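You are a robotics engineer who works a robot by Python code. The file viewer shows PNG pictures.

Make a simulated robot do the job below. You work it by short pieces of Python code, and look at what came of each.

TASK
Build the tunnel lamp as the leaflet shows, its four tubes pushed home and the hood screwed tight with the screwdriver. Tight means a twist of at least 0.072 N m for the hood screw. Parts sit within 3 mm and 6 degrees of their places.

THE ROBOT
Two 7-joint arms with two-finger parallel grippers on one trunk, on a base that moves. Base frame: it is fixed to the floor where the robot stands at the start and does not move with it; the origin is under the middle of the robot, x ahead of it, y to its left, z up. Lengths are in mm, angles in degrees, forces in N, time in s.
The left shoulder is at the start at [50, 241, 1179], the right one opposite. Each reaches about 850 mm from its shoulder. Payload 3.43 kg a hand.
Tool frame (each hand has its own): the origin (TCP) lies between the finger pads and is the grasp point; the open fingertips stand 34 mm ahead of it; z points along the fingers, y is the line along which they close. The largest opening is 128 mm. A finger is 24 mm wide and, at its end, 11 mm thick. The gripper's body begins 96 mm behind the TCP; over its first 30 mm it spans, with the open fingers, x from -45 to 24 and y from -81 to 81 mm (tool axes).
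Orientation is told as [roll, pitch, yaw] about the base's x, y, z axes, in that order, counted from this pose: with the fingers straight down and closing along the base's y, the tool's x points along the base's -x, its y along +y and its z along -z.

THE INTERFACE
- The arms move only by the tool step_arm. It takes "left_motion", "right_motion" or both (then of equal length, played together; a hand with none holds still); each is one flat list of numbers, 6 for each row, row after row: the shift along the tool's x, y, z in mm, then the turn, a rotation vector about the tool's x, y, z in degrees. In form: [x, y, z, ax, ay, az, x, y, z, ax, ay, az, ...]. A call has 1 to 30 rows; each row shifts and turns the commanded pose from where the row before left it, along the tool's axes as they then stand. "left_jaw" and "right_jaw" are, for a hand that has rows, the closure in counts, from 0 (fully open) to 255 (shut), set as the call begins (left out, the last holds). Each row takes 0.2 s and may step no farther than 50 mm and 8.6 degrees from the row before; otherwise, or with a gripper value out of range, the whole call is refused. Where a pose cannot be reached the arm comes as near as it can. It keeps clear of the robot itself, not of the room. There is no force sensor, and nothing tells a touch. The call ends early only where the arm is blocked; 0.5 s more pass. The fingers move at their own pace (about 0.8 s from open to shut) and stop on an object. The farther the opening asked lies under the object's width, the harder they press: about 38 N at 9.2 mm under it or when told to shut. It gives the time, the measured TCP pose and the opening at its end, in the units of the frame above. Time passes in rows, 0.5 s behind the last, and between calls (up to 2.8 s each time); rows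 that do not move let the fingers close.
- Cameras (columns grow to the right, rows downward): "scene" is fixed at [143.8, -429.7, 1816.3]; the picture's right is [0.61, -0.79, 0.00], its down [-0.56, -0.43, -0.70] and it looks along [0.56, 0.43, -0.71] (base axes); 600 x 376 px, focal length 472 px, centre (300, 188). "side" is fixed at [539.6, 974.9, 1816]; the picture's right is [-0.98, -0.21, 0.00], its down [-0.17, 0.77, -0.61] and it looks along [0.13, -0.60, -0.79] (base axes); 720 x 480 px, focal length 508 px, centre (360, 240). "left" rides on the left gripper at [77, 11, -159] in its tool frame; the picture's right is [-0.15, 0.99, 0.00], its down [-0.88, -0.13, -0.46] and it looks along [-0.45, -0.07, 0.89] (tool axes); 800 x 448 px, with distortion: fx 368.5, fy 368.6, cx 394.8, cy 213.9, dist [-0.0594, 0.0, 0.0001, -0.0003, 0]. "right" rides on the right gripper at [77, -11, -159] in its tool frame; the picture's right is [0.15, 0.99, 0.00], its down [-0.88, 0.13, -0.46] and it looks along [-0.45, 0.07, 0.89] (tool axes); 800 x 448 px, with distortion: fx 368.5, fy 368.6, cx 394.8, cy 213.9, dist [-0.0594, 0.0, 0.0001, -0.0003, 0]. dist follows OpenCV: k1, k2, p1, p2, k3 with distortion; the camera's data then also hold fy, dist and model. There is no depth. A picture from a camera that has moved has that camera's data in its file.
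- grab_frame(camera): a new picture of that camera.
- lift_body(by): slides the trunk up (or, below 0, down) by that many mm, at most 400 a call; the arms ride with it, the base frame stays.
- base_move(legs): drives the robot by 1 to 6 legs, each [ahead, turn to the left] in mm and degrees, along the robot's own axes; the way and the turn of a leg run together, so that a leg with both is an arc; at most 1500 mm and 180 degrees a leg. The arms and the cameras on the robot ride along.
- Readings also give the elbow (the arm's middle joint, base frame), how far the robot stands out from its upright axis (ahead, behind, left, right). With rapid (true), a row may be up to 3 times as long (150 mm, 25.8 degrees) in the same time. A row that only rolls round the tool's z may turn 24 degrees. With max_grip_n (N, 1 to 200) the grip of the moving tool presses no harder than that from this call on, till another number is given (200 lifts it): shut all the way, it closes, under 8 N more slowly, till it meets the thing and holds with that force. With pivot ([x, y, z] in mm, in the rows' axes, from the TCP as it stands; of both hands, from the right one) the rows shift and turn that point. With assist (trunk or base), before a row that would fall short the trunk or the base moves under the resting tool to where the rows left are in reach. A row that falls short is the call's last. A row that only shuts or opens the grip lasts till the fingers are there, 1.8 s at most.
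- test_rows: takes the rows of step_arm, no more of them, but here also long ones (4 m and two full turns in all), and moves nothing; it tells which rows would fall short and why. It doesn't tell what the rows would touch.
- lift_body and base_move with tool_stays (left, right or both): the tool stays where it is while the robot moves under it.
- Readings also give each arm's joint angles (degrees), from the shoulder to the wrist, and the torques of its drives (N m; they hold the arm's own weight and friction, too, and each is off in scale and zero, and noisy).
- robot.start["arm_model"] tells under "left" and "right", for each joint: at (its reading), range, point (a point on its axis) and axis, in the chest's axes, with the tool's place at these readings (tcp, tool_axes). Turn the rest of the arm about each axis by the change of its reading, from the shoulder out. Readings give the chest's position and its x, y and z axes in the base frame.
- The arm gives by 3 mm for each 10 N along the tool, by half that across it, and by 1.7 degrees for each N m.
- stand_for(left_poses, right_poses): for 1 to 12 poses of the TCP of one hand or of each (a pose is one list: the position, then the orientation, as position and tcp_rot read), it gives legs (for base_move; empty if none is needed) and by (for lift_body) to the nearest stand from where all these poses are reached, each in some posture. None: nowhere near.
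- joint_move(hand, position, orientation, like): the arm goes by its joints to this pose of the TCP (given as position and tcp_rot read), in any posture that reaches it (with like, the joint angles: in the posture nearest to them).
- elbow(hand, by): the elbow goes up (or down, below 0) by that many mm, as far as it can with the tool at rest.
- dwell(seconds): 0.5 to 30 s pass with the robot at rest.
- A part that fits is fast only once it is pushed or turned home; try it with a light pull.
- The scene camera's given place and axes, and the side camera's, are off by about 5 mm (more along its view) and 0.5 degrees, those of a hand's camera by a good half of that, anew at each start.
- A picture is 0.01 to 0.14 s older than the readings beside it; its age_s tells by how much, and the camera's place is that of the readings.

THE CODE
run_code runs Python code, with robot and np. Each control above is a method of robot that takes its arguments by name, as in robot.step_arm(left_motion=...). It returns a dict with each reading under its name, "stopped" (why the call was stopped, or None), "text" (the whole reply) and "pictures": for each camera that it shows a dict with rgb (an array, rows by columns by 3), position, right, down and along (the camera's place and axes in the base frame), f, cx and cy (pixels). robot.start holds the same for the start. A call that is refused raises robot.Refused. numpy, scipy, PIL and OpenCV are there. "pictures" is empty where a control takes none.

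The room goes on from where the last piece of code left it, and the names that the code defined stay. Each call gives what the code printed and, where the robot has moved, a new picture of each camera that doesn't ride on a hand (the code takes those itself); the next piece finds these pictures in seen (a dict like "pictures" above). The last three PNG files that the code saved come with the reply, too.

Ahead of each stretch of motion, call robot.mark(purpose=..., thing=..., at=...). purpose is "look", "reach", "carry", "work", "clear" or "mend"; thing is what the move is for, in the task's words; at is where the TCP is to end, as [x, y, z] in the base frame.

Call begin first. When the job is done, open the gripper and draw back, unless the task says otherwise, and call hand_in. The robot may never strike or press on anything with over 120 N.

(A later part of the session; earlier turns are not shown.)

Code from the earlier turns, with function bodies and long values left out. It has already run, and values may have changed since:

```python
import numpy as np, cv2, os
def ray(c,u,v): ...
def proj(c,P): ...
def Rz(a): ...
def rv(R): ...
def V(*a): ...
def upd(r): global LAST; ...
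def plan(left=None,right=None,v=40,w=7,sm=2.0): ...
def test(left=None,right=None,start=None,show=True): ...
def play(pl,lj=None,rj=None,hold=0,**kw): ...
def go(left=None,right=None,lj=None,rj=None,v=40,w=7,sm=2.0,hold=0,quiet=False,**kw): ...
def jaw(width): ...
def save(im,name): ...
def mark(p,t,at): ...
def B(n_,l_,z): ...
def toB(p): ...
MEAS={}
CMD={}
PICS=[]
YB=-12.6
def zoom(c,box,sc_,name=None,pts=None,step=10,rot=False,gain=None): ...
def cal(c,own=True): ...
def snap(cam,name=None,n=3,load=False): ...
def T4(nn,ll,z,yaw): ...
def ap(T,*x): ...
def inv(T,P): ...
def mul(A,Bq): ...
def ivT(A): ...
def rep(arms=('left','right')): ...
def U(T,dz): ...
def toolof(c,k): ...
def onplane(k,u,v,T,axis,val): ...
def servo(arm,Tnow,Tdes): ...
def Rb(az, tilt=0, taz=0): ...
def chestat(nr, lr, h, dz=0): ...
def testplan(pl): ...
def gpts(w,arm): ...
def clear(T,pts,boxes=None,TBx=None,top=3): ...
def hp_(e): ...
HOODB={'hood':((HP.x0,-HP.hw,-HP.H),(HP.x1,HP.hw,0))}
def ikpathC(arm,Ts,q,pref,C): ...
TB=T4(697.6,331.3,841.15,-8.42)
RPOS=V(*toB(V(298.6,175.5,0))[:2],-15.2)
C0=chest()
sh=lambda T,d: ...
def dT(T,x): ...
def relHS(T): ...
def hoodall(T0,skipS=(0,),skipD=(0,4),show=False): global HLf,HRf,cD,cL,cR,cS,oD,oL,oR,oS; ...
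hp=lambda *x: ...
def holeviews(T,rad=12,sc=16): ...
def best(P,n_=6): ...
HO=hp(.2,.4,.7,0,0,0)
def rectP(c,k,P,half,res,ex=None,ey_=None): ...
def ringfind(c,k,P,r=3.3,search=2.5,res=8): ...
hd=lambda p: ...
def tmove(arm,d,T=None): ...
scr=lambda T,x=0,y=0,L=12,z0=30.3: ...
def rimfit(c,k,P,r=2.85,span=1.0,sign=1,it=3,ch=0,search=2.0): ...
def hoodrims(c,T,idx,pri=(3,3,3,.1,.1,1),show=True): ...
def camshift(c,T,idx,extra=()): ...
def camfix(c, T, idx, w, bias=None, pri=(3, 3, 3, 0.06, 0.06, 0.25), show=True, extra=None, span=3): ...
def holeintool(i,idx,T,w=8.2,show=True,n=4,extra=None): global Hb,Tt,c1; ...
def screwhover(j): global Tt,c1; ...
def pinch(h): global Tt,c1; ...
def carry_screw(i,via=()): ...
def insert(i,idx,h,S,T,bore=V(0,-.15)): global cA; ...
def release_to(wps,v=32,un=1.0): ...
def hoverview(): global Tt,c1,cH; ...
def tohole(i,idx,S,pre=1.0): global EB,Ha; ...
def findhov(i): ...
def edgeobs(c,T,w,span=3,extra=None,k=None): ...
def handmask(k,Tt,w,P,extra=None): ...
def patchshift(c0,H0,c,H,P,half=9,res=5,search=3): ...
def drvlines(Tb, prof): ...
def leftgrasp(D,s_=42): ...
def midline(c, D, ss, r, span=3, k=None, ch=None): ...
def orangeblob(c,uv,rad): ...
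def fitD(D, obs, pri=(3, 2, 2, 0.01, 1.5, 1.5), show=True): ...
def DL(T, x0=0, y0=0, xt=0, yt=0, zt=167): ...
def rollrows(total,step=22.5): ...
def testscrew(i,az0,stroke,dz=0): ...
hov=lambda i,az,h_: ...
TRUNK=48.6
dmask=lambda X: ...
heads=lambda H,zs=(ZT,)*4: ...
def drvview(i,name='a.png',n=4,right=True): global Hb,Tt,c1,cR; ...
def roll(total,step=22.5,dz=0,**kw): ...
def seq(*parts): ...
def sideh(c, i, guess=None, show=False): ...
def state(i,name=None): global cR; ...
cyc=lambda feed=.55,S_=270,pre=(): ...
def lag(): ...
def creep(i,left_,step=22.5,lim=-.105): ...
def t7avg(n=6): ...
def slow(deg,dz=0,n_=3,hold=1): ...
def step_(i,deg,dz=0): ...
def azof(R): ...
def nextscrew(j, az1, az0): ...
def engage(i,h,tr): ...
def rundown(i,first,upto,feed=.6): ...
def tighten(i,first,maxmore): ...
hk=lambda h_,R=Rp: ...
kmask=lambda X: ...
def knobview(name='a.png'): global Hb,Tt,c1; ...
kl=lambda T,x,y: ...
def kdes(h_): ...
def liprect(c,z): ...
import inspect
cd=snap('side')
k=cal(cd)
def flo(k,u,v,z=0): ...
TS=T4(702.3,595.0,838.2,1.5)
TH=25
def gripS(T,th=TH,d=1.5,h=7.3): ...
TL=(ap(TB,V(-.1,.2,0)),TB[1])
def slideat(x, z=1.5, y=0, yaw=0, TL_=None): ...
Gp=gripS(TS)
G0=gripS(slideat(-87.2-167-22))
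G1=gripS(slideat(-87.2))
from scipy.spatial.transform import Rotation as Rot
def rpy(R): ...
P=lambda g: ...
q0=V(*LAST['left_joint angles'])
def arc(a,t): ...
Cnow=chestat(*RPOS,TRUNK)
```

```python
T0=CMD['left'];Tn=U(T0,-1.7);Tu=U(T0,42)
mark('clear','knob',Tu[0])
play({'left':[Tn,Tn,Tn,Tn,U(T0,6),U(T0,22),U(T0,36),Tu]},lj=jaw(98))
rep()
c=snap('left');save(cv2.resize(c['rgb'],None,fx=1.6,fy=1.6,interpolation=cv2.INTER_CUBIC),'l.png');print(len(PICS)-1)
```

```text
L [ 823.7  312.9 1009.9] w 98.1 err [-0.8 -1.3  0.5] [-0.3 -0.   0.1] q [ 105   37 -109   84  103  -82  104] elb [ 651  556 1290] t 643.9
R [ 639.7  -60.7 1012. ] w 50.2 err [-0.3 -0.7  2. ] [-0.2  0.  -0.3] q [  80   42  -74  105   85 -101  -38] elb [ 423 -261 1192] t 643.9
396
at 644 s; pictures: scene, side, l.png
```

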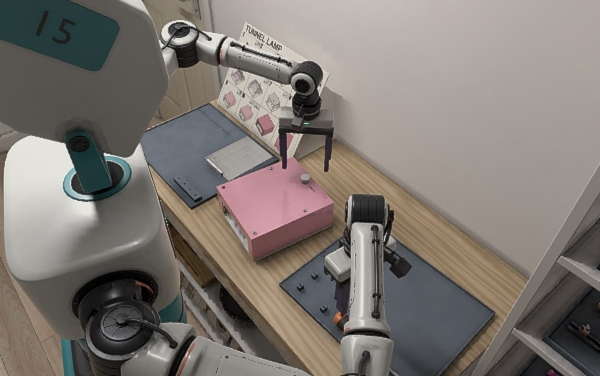

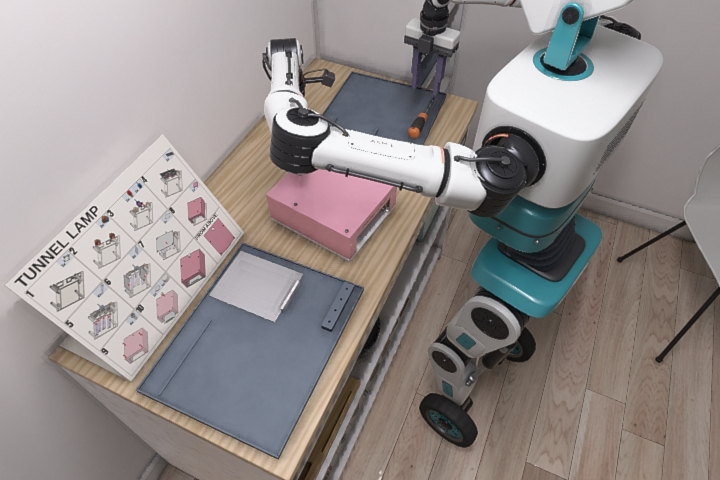

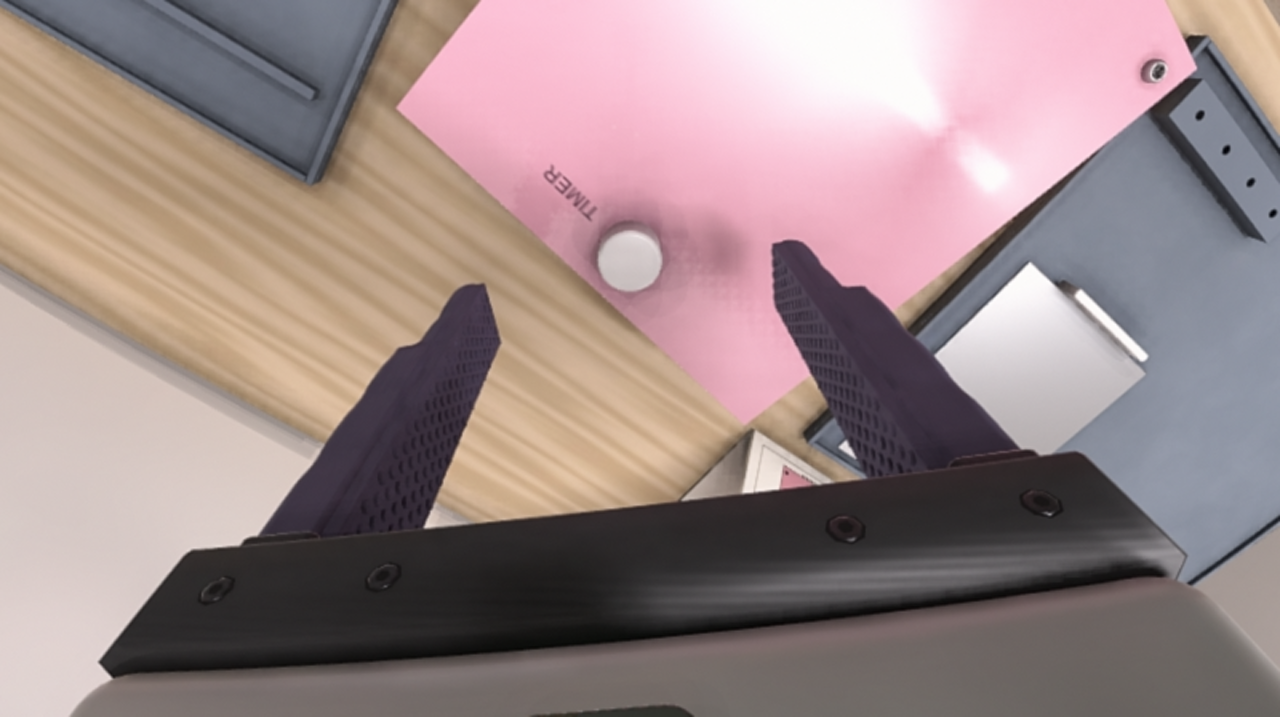

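```python
mark('reach','slide',Gp[0])
def chestT(r): return (V(*r['chest position']),np.array(r['chest axes']).T)
def baseT(r):
    x,y,h=r['robot x, y, heading'];return (V(x,y,0),Rz(h))
Bb=baseT(LAST);CMDb=dict(CMD)
r=robot.base_move(legs=[[-235,12]]);upd(r);print(r['stopped'],r['robot x, y, heading'],r['chest position'])
M=mul(baseT(r),ivT(Bb))
for a in('left','right'): CMD[a]=mul(M,CMDb[a])
rep()
c=snap('left');save(cv2.resize(c['rgb'],None,fx=1.6,fy=1.6,interpolation=cv2.INTER_CUBIC),'l.png');print(len(PICS)-1)
cr=snap('right');save(cv2.resize(cr['rgb'],None,fx=1.6,fy=1.6,interpolation=cv2.INTER_CUBIC),'r.png')
```

```text
None [80.5, 262.6, -15.7] [82.3, 260.9, 1226.7]
L [ 564.6  466.6 1008.5] w 98.1 err [ 0.9 -3.  -0.9] [-0.4  0.   0.1] q [ 105   37 -109   84  103  -82  104] elb [ 348  670 1285] t 646.1
R [ 461.7   62.3 1011.3] w 50.2 err [ 0.  -2.8  1.3] [-0.2 -0.  -0.4] q [  80   42  -74  105   85 -101  -38] elb [ 293 -177 1189] t 646.1
397
at 646 s; pictures: scene, side, l.png, r.png
```

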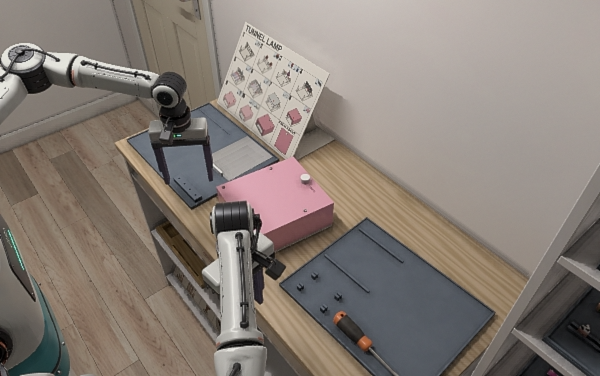

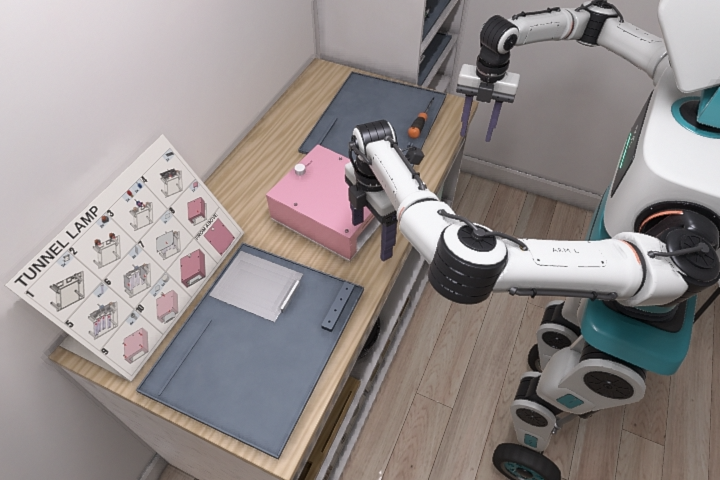

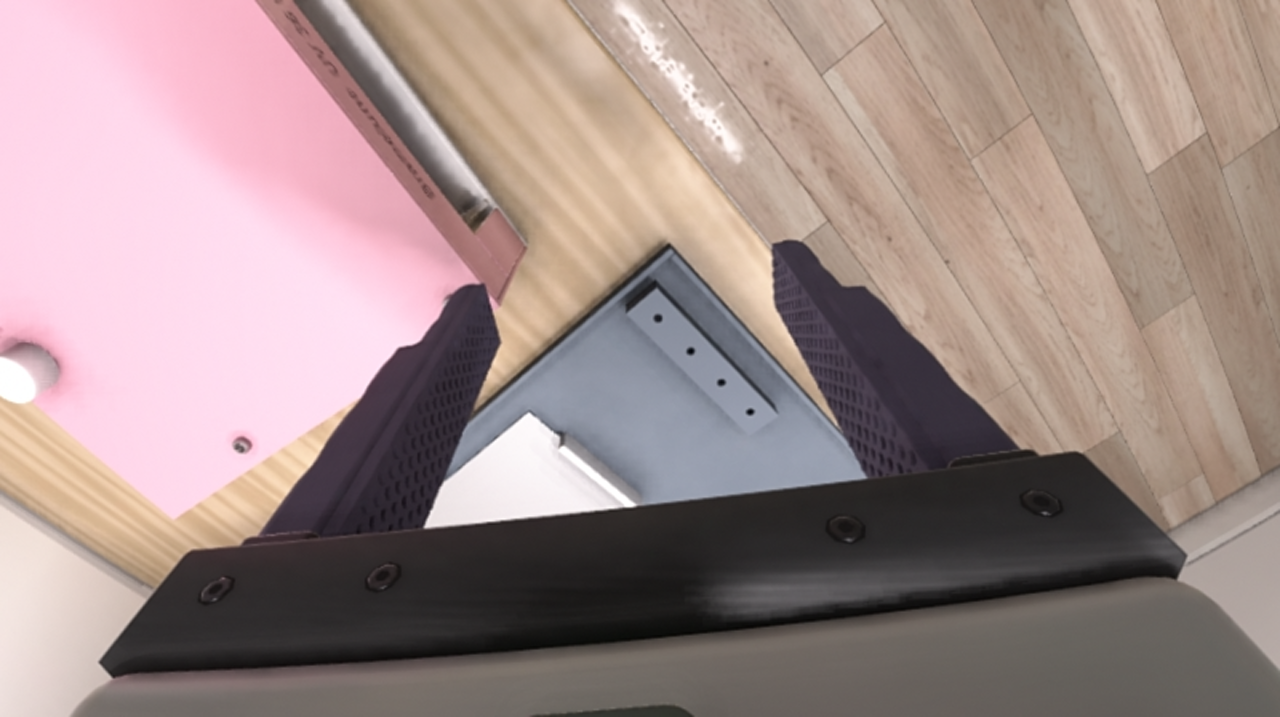

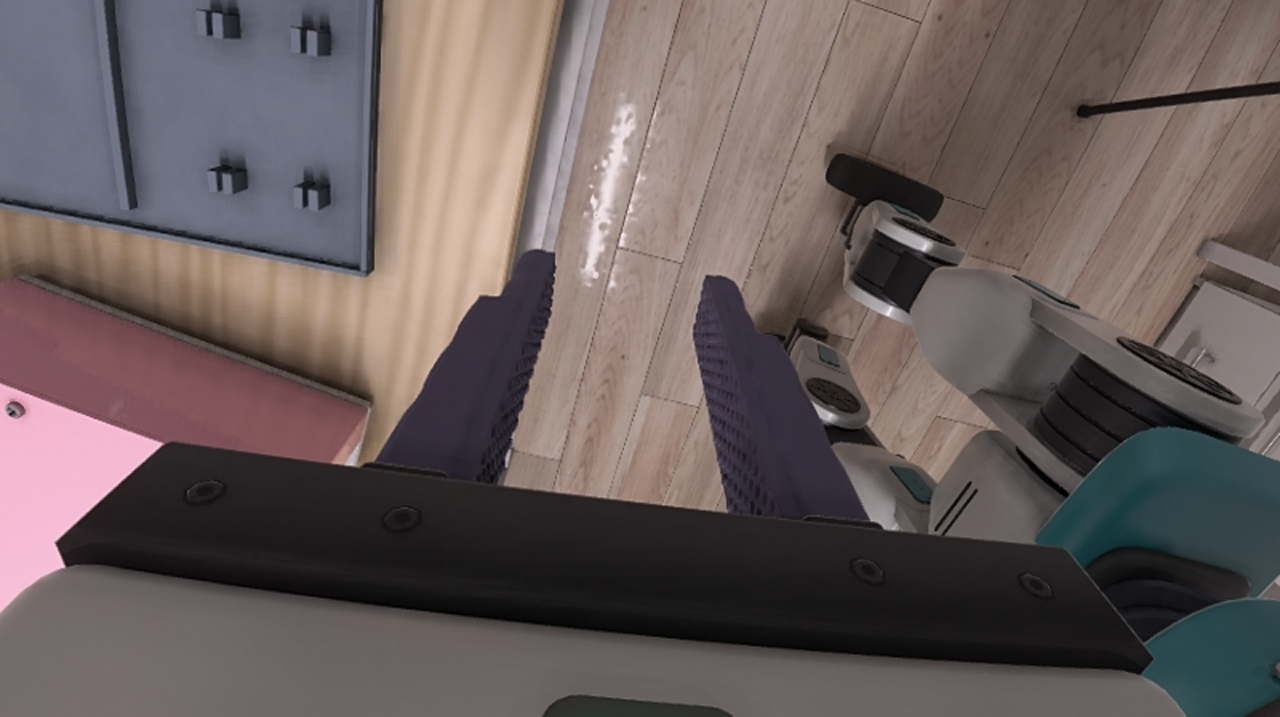

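```python
for a in('left','right'): CMD[a]=sh(CMD[a],B(1,-1.9,-1))
Hv=U(Gp,24)
mark('reach','slide',Gp[0])
pl=plan(left=[U(Gp,60),(*Hv,18)],v=36,w=7);print(len(pl['left']))
testplan(pl)
print([ (toB(p).round().tolist()) for p,R in pl['left']])
```

```text
13
every row is in reach
[[568.0, 471.0, 1006.0], [579.0, 482.0, 1000.0], [593.0, 496.0, 992.0], [607.0, 510.0, 984.0], [621.0, 525.0, 976.0], [634.0, 539.0, 968.0], [648.0, 553.0, 960.0], [662.0, 567.0, 952.0], [676.0, 581.0, 944.0], [686.0, 592.0, 933.0], [689.0, 595.0, 918.0], [689.0, 595.0, 905.0], [689.0, 595.0, 900.0]]
at 646 s; pictures: scene, side
```

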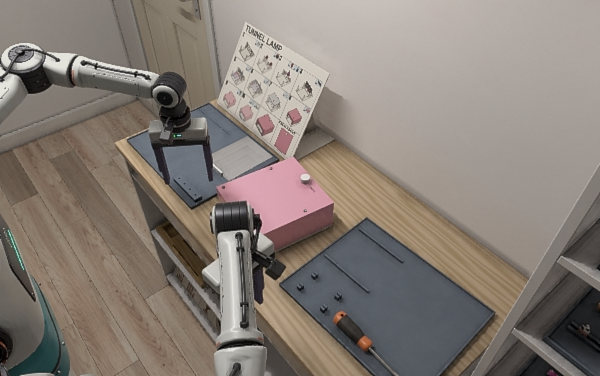

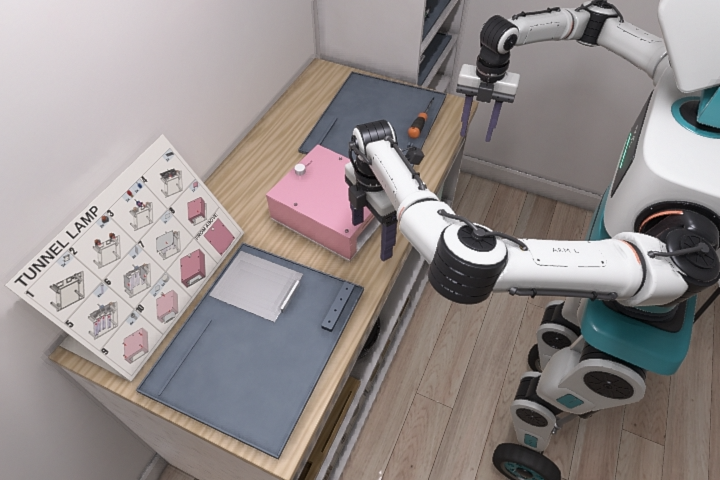

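```python
print(min(clear(T,gpts(98,'left'),HOODB,HO)[0][0] for T in pl['left']))
play(pl);rep()
c=snap('left');cS=c;print(len(PICS)-1)
def slidelines(T):
    pl_=[(2.5,-67.5,2),(169.5,-67.5,2),(169.5,67.5,2),(2.5,67.5,2),(2.5,-67.5,2)]
    top=[(-2.5,-39.3,16.3),(2.5,-39.3,16.3),(2.5,39.3,16.3),(-2.5,39.3,16.3),(-2.5,-39.3,16.3)]
    fr=[(-2.5,-39.3,16.3),(-2.5,-39.3,0),(-2.5,39.3,0),(-2.5,39.3,16.3)]
    def dens(L): return np.vstack([np.linspace(ap(T,V(*a)),ap(T,V(*b)),12) for a,b in zip(L[:-1],L[1:])])
    return [dens(L) for L in (pl_,top,fr)]
k=cal(c)
zoom(c,(200,120,600,344),4,'z.png',pts=[proj(k,L) for L in slidelines(TS)])
zoom(c,(200,120,600,344),4,'z0.png')
save(cv2.resize(c['rgb'],None,fx=1.6,fy=1.6,interpolation=cv2.INTER_CUBIC),'l.png')
```

```text
27.7
L [688.2 593.2 901. ] w 98.1 err [-1.3 -1.5  0.7] [-0.4  0.2  0.2] q [  89   45 -111   70   82  -49   37] elb [ 326  704 1218] t 649.1
R [ 461.3   62.3 1011.5] w 50.2 err [-1.4 -0.9  2.5] [-0.2 -0.1 -0.4] q [  80   42  -74  105   85 -101  -38] elb [ 291 -173 1190] t 649.1
399
at 649 s; pictures: scene, side, z.png, z0.png, l.png
```

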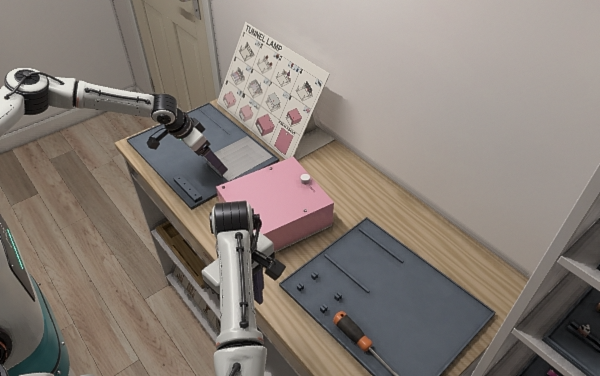

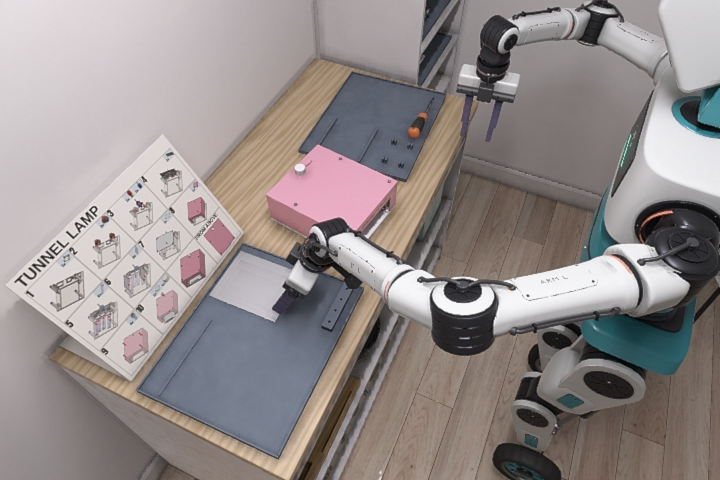

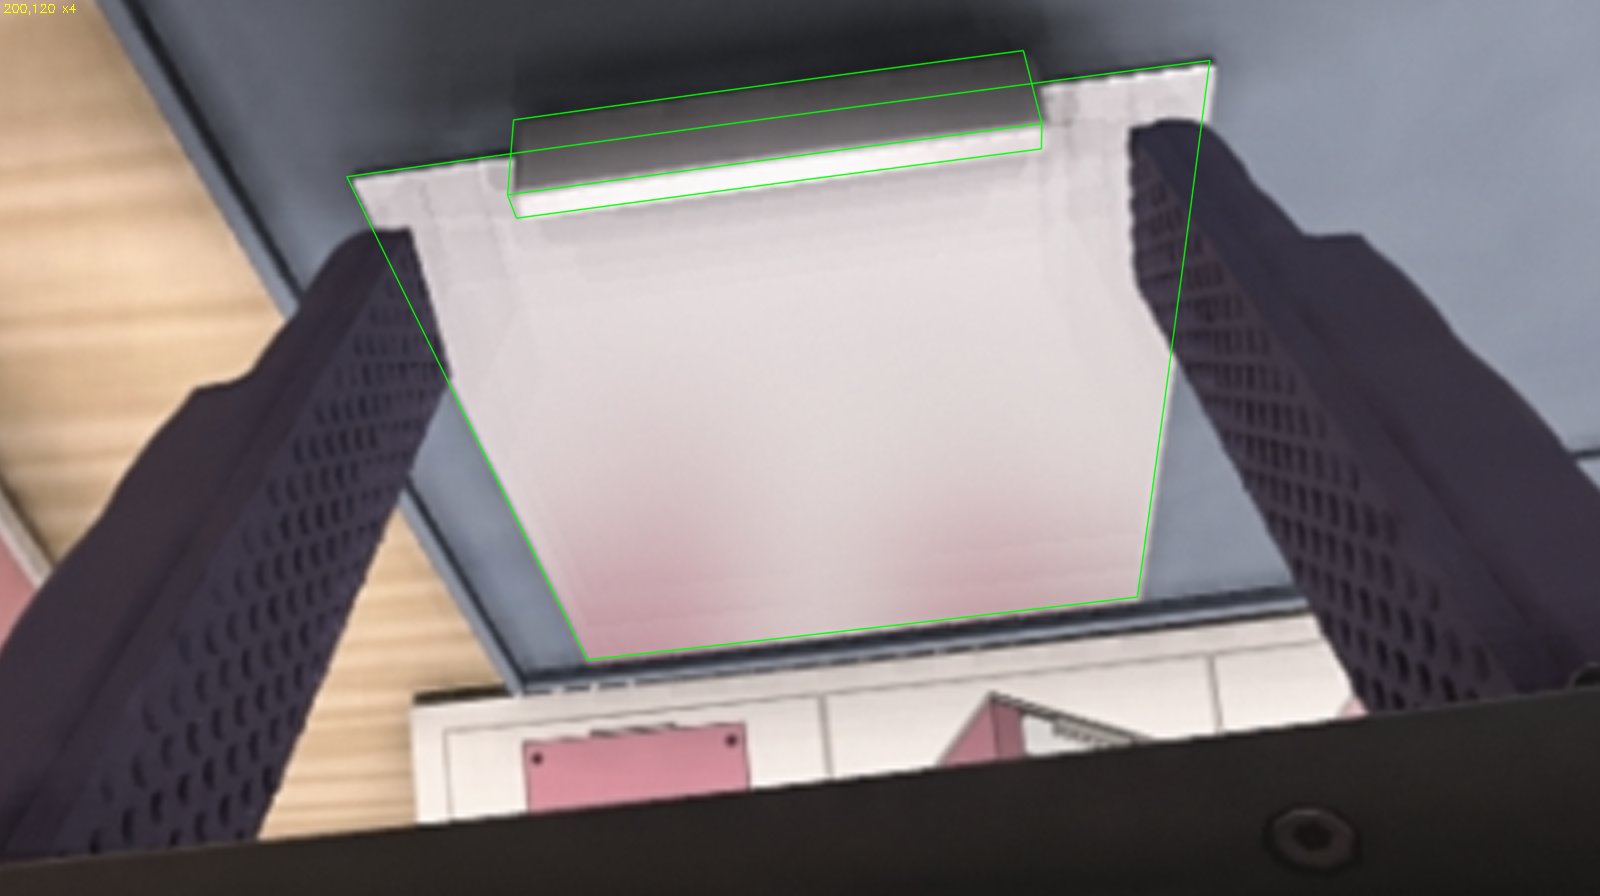

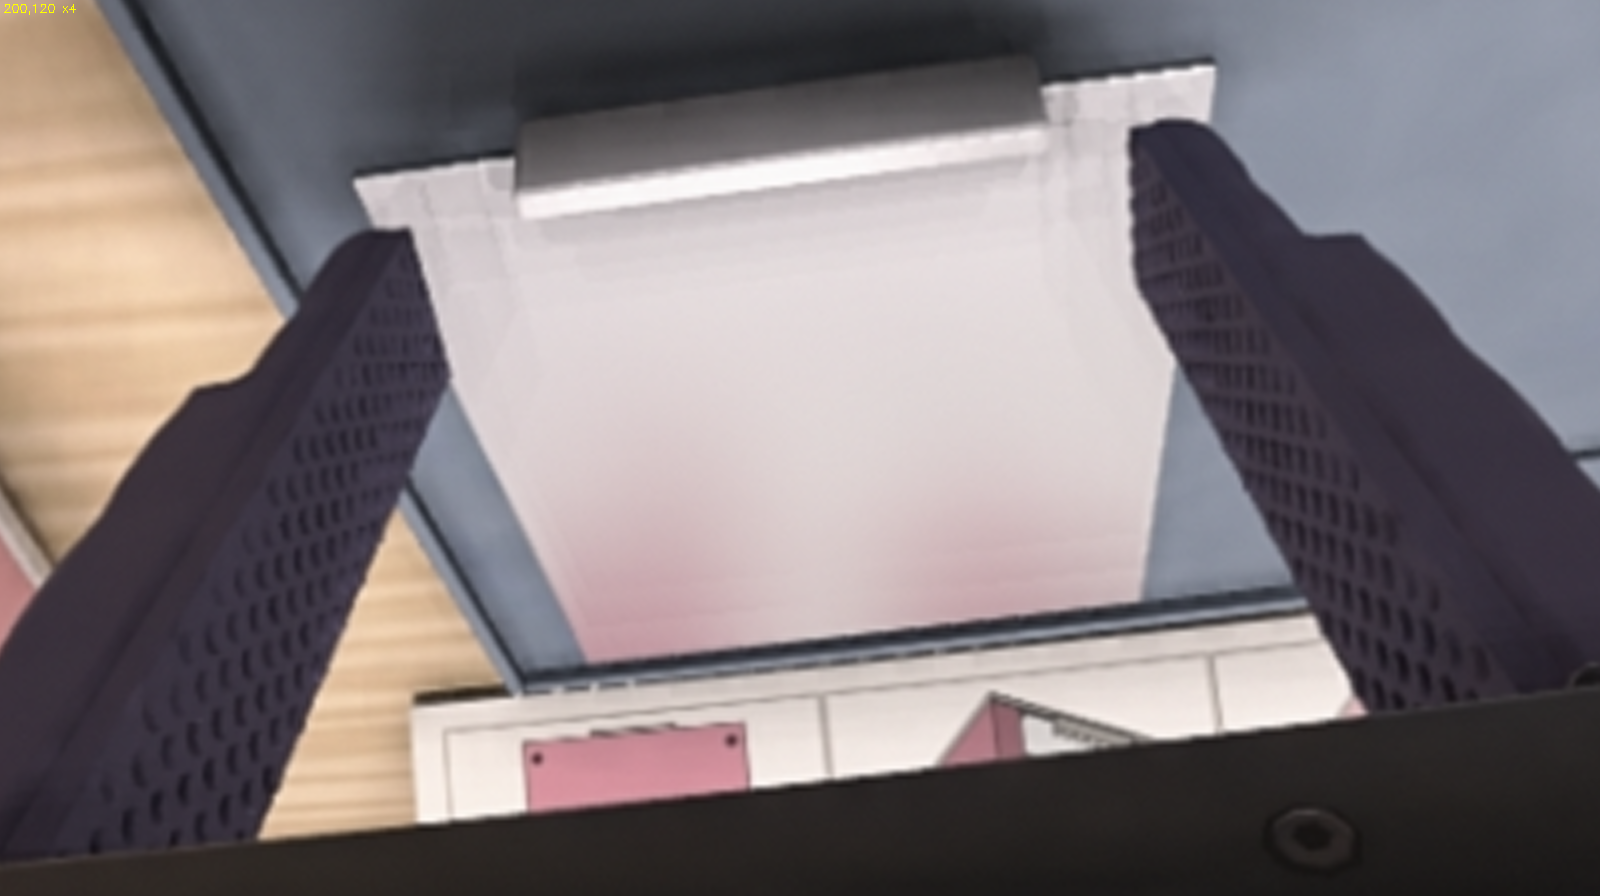

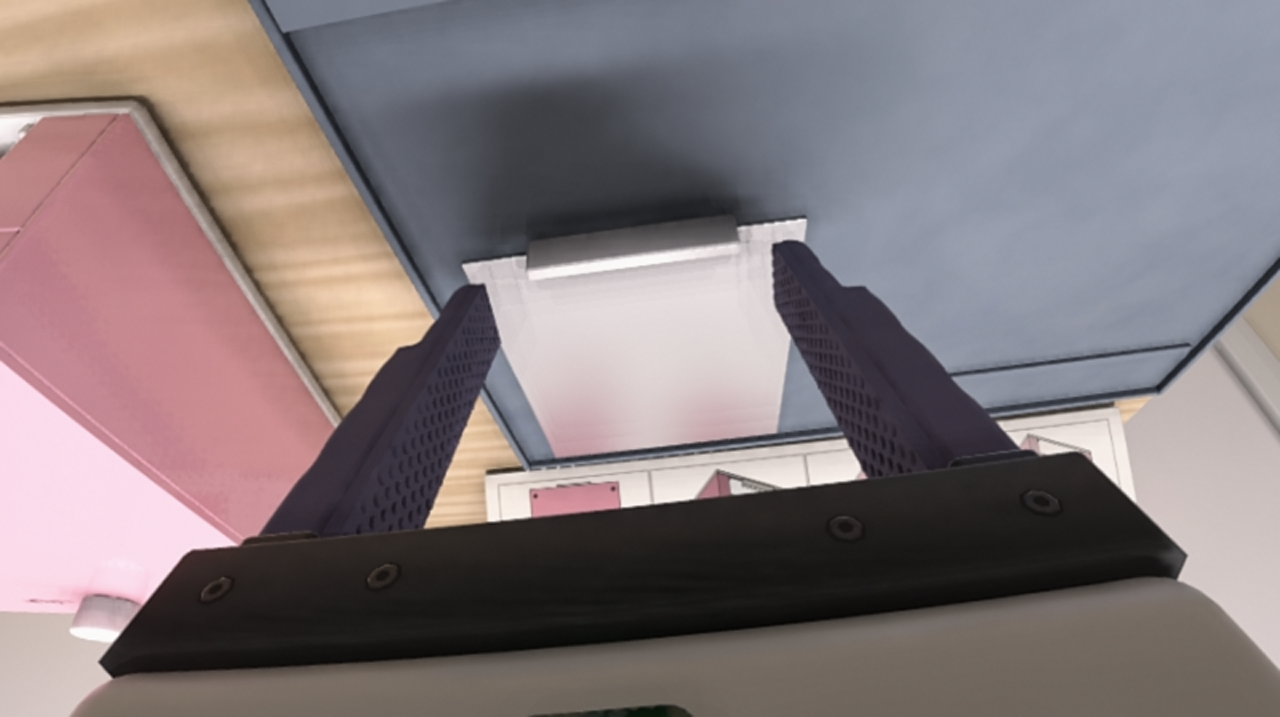

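```python
from scipy.ndimage import map_coordinates,gaussian_filter
from scipy.optimize import least_squares
def edgefind(c,k,T,a,b,n=10,span=3.0,sign=0,minG=3.0,chan=None):
    g=c['rgb'].astype(float);g=g.mean(2) if chan is None else g@np.array(chan)
    Pm=np.linspace(V(*a),V(*b),n);uv=proj(k,np.array([ap(T,p) for p in Pm]));t=np.gradient(uv,axis=0);t/=np.linalg.norm(t,axis=1)[:,None];nn=np.c_[-t[:,1],t[:,0]]
    s=np.arange(-span-1,span+1.01,.1);out=[]
    for p,t_,n_ in zip(uv,t,nn):
        if not(4<p[0]<g.shape[1]-4 and 4<p[1]<g.shape[0]-4): continue
        pr=np.mean([map_coordinates(g,[(p[1]+n_[1]*s+t_[1]*o),(p[0]+n_[0]*s+t_[0]*o)],order=1) for o in(-2,-1,0,1,2)],0)
        d=np.gradient(gaussian_filter(pr,5),s);d=np.abs(d) if sign==0 else d*sign
        i=10+np.argmax(d[10:-10])
        if d[i]>minG and 10<i<len(s)-11: out.append(p+n_*s[i])
    return out
def edgeres(k,T,a,b,uvs):
    A=ap(T,V(*a));D=ap(T,V(*b))-A;out=[]
    for uv in uvs:
        o,d=ray(k,*uv);d=d/np.linalg.norm(d);nn=np.cross(D,A-o);nn/=np.linalg.norm(nn);out.append(d@nn*368.5)
    return np.array(out)
SD=dict(W=67.5,L=169.5,LW=39.3,H=16.3)
def sedges(D,which):
    W,L,LW,H=D['W'],D['L'],D['LW'],D['H']
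    E=dict(nearR=((2.5,-W+3,2),(2.5,-LW-6,2)),nearL=((2.5,LW+6,2),(2.5,W-3,2)),
       sideRn=((4,-W,2),(11,-W,2)),sideLn=((4,W,2),(11,W,2)),sideR=((85,-W,2),(L-5,-W,2)),sideL=((90,W,2),(L-5,W,2)),far=((L,-W+5,2),(L,W-5,2)),
       topF=((-2.5,-LW+4,H),(-2.5,LW-4,H)),botF=((-2.5,-LW+4,0),(-2.5,LW-4,0)),
       endR=((-2.5,-LW,9),(-2.5,-LW,H-1)),endL=((-2.5,LW,9),(-2.5,LW,H-1)))
    return {n_:E[n_] for n_ in which}
def slidefit(c,T,which,D=None,pri=(3,3,1,.3,.3,1),free=(),span=3,show=True,it=2):
    k=cal(c);D=dict(D or SD);T00=T
    for _ in range(it):
        E=sedges(D,which);ob={n_:edgefind(c,k,T,*e,n=12 if np.linalg.norm(V(*e[0])-V(*e[1]))>30 else 3,span=span) for n_,e in E.items()}
        def un(x):
            D_=dict(D);D_.update({f:x[6+i] for i,f in enumerate(free)});return dT(T00,x[:6]),D_
        def res(x):
            Tn,D_=un(x);E=sedges(D_,which);return np.r_[np.concatenate([edgeres(k,Tn,*E[n_],ob[n_]) for n_ in E])/.3,x[:6]/np.array(pri)]
        s=least_squares(res,np.r_[np.zeros(6),[D[f] for f in free]],loss='soft_l1');T,D=un(s.x);span=2
    E=sedges(D,which)
    if show: print('dx',s.x.round(2),{n_:(len(ob[n_]),round(float(np.mean(edgeres(k,T,*E[n_],ob[n_]))),2) if ob[n_] else None) for n_ in E})
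    return T,D
ALL=['nearR','nearL','sideRn','sideLn','sideR','sideL','far','topF','botF','endR','endL']
TS1,_=slidefit(cS,TS,ALL)
TS2,D2=slidefit(cS,TS,ALL,pri=(3,3,.3,.1,.1,1),free=('W','L','LW','H'))
for T in(TS1,TS2): print(toB(T[0]).round(2),toB(rv(T[1]@Rz(YB).T)).round(2))
Tt=toolof(cS,cal(cS));print('tool',toB(Tt[0]).round(2),toB(rv(Tt[1]@CMD['left'][1].T)).round(2))
```

```text
dx [ 0.19  0.92  0.37 -0.08 -0.28 -0.11] {'nearR': (3, -0.18), 'nearL': (3, -0.35), 'sideRn': (3, -0.21), 'sideLn': (3, 0.17), 'sideR': (12, 0.13), 'sideL': (12, -0.11), 'far': (12, -0.04), 'topF': (12, 0.69), 'botF': (12, -0.21), 'endR': (3, -0.43), 'endL': (3, 0.41)}
dx [  0.67   0.89   0.02  -0.03  -0.    -0.12  67.77 171.3   39.69  15.4 ] {'nearR': (3, -0.04), 'nearL': (3, -0.1), 'sideRn': (3, -0.05), 'sideLn': (3, -0.02), 'sideR': (12, -0.01), 'sideL': (12, -0.0), 'far': (12, -0.0), 'topF': (12, -0.06), 'botF': (12, 0.03), 'endR': (3, 0.03), 'endL': (3, 0.02)}
[702.46 595.93 838.57] [-0.08 -0.28  1.39]
[702.95 595.91 838.22] [-0.03 -0.    1.38]
tool [688.09 593.92 900.9 ] [-0.32  0.17  0.23]
at 649 s; pictures: none, as the robot has not moved
```

```python
SD=D2;TS=(TS2[0],T4(0,0,0,1.38)[1])
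Gd=gripS(TS,25,2.5,6.5);Tc=servo('left',Tt,Gd)
print(toB(Tc[0]-CMD['left'][0]).round(1))
mark('reach','slide',Gd[0])
go(left=[U(Tc,8),(*Tc,6)],v=12,sm=1.0)
rA=LAST
c=snap('left');Ta,_=slidefit(c,TS,['nearR','nearL','sideR','sideL','topF','botF','endR','endL'],pri=(2,2,2,.2,.2,.3))
Tt2=toolof(c,cal(c));print('tip in slide',inv(Ta,ap(Tt2,V(0,0,34))).round(2),rv(Ta[1].T@Tt2[1]@(TS[1].T@Gd[1]).T).round(2))
zoom(c,(200,120,600,344),4,'z0.png')
```

```text
[  3.    1.7 -25.4]
L [690.6 594.6 875.9] w 98.1 err [-1.8 -1.8  0.9] [-0.3  0.2  0. ] q [  88   43 -114   68   83  -45   37] elb [ 334  695 1207] t 650.1
dx [-0.78 -0.78  0.09  0.03  0.    0.02] {'nearR': (1, 0.07), 'nearL': (2, 0.22), 'sideR': (12, 0.02), 'sideL': (12, -0.02), 'topF': (12, 0.27), 'botF': (12, -0.35), 'endR': (3, -0.29), 'endL': (3, 0.2)}
tip in slide [ 3.11 -0.56  6.88] [ 0.02 -0.07 -0.17]
at 650 s; pictures: scene, side, z0.png
```

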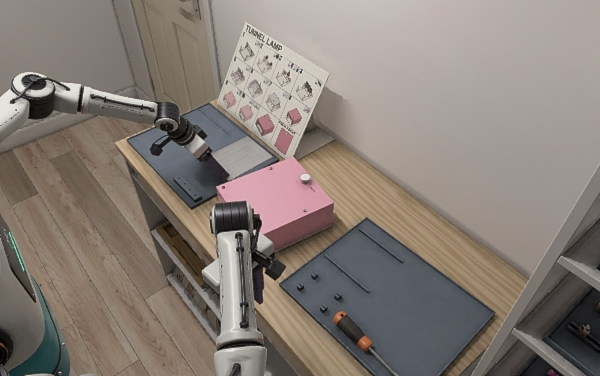

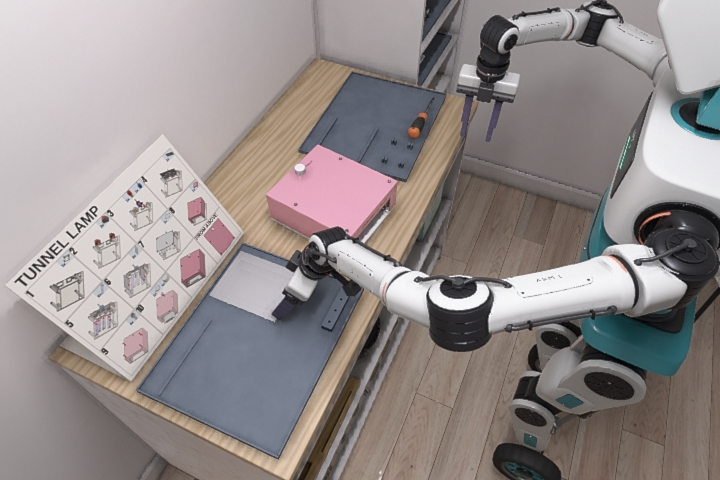

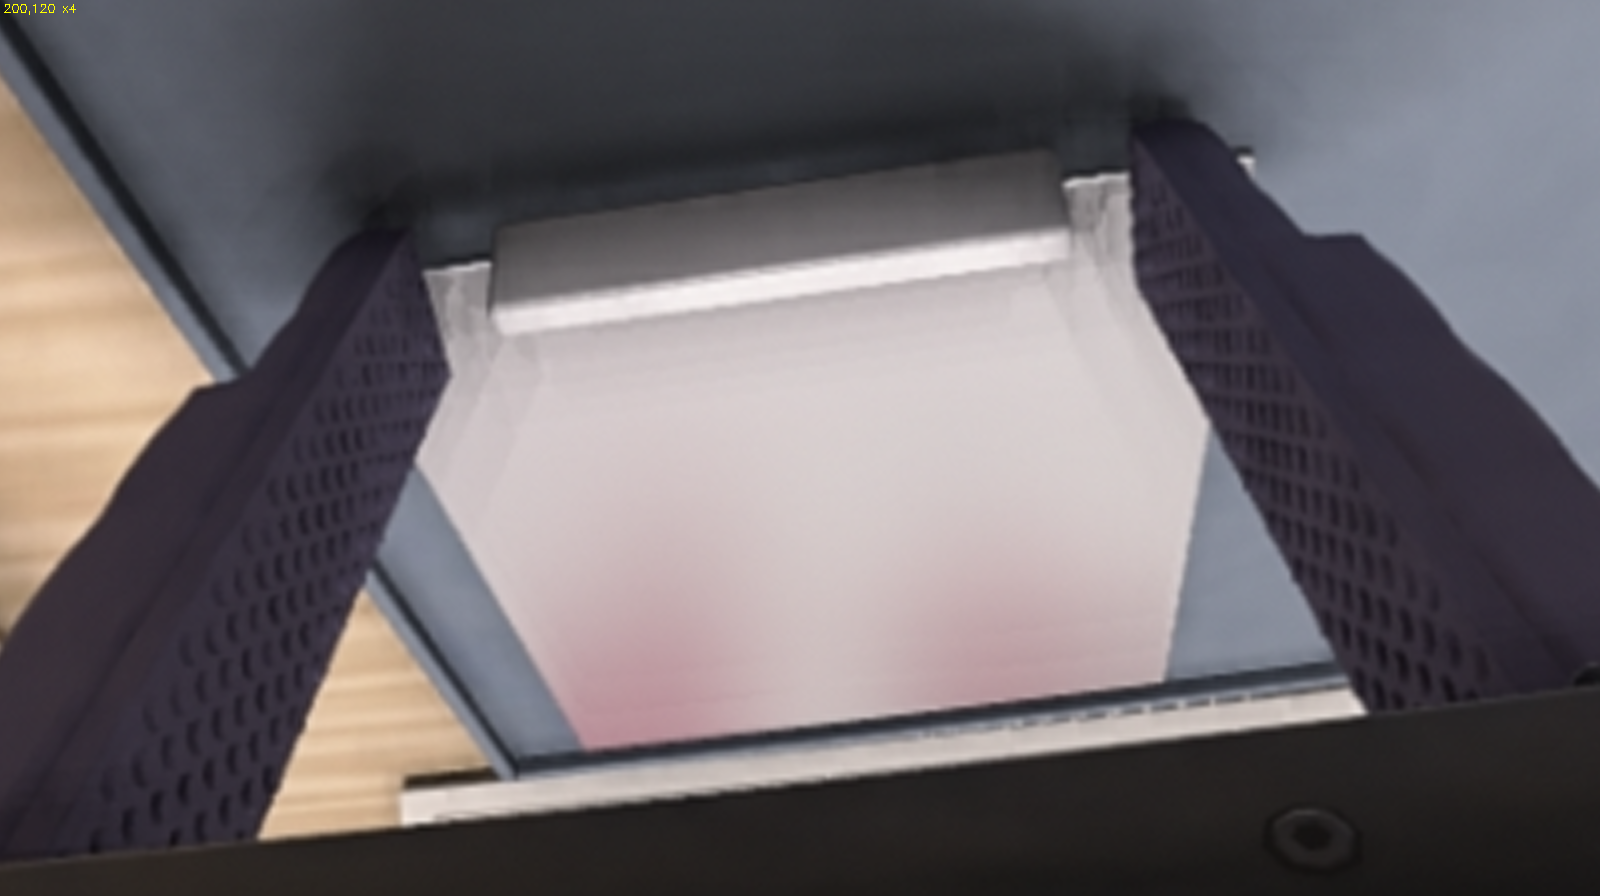

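```python
T0=CMD['left'];play({'left':[T0]*4},lj=255,max_grip_n=40);rep(['left'])
c0=snap('left');HALL=['sideR','sideL','far','topF','botF']
Ta,_=slidefit(c0,TS,HALL,pri=(2,2,1,.2,.2,.5));rel0=mul(ivT(toolof(c0,cal(c0))),Ta)
w0=LAST['left_grip_width']
if 74<w0<81:
    mark('carry','slide',G0[0])
    go(left=[(*U(T0,6),5),(*U(T0,22),10)],sm=1.0);rep(['left'])
    c1=snap('left');Tt1=toolof(c1,cal(c1));Tb,_=slidefit(c1,mul(Tt1,rel0),HALL,pri=(1,1,1,1,3,1),span=5);rel1=mul(ivT(Tt1),Tb)
    print('slide',toB(Tb[0]).round(1),toB(rv(Tb[1]@Rz(YB).T)).round(2),'slip',(rel1[0]-rel0[0]).round(2),rv(rel1[1]@rel0[1].T).round(2))
    zoom(c1,(200,120,600,344),4,'z1.png')
zoom(c0,(200,120,600,344),4,'z0.png')
```

```text
L [690.7 594.5 876.2] w 78.9 err [-1.8 -1.9  1.2] [-0.3  0.1 -0.1] q [  88   43 -114   68   82  -45   37] elb [ 334  695 1207] t 651.5
dx [-0.26 -1.58 -0.15  0.09  0.01  0.25] {'sideR': (12, -0.03), 'sideL': (11, -0.06), 'far': (12, 0.04), 'topF': (12, 0.21), 'botF': (12, -0.09)}
L [691.3 592.6 898.8] w 78.9 err [-1.2 -3.8  1.8] [-0.2  0.1  0.1] q [  90   44 -113   70   83  -48   37] elb [ 331  700 1217] t 652.6
L [691.3 592.6 898.8] w 78.9 err [-1.2 -3.8  1.8] [-0.2  0.1  0.1] q [  90   44 -113   70   83  -48   37] elb [ 331  700 1217] t 652.6
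dx [-1.45  0.07  0.83  0.07  0.08 -0.06] {'sideR': (12, -0.26), 'sideL': (11, -0.1), 'far': (12, -0.2), 'topF': (12, -0.37), 'botF': (12, 0.07)}
slide [700.9 592.7 861.2] [0.22 0.27 1.56] slip [ 0.96  0.06 -1.37] [-0.04  0.08  0.09]
at 653 s; pictures: scene, side, z1.png, z0.png
```

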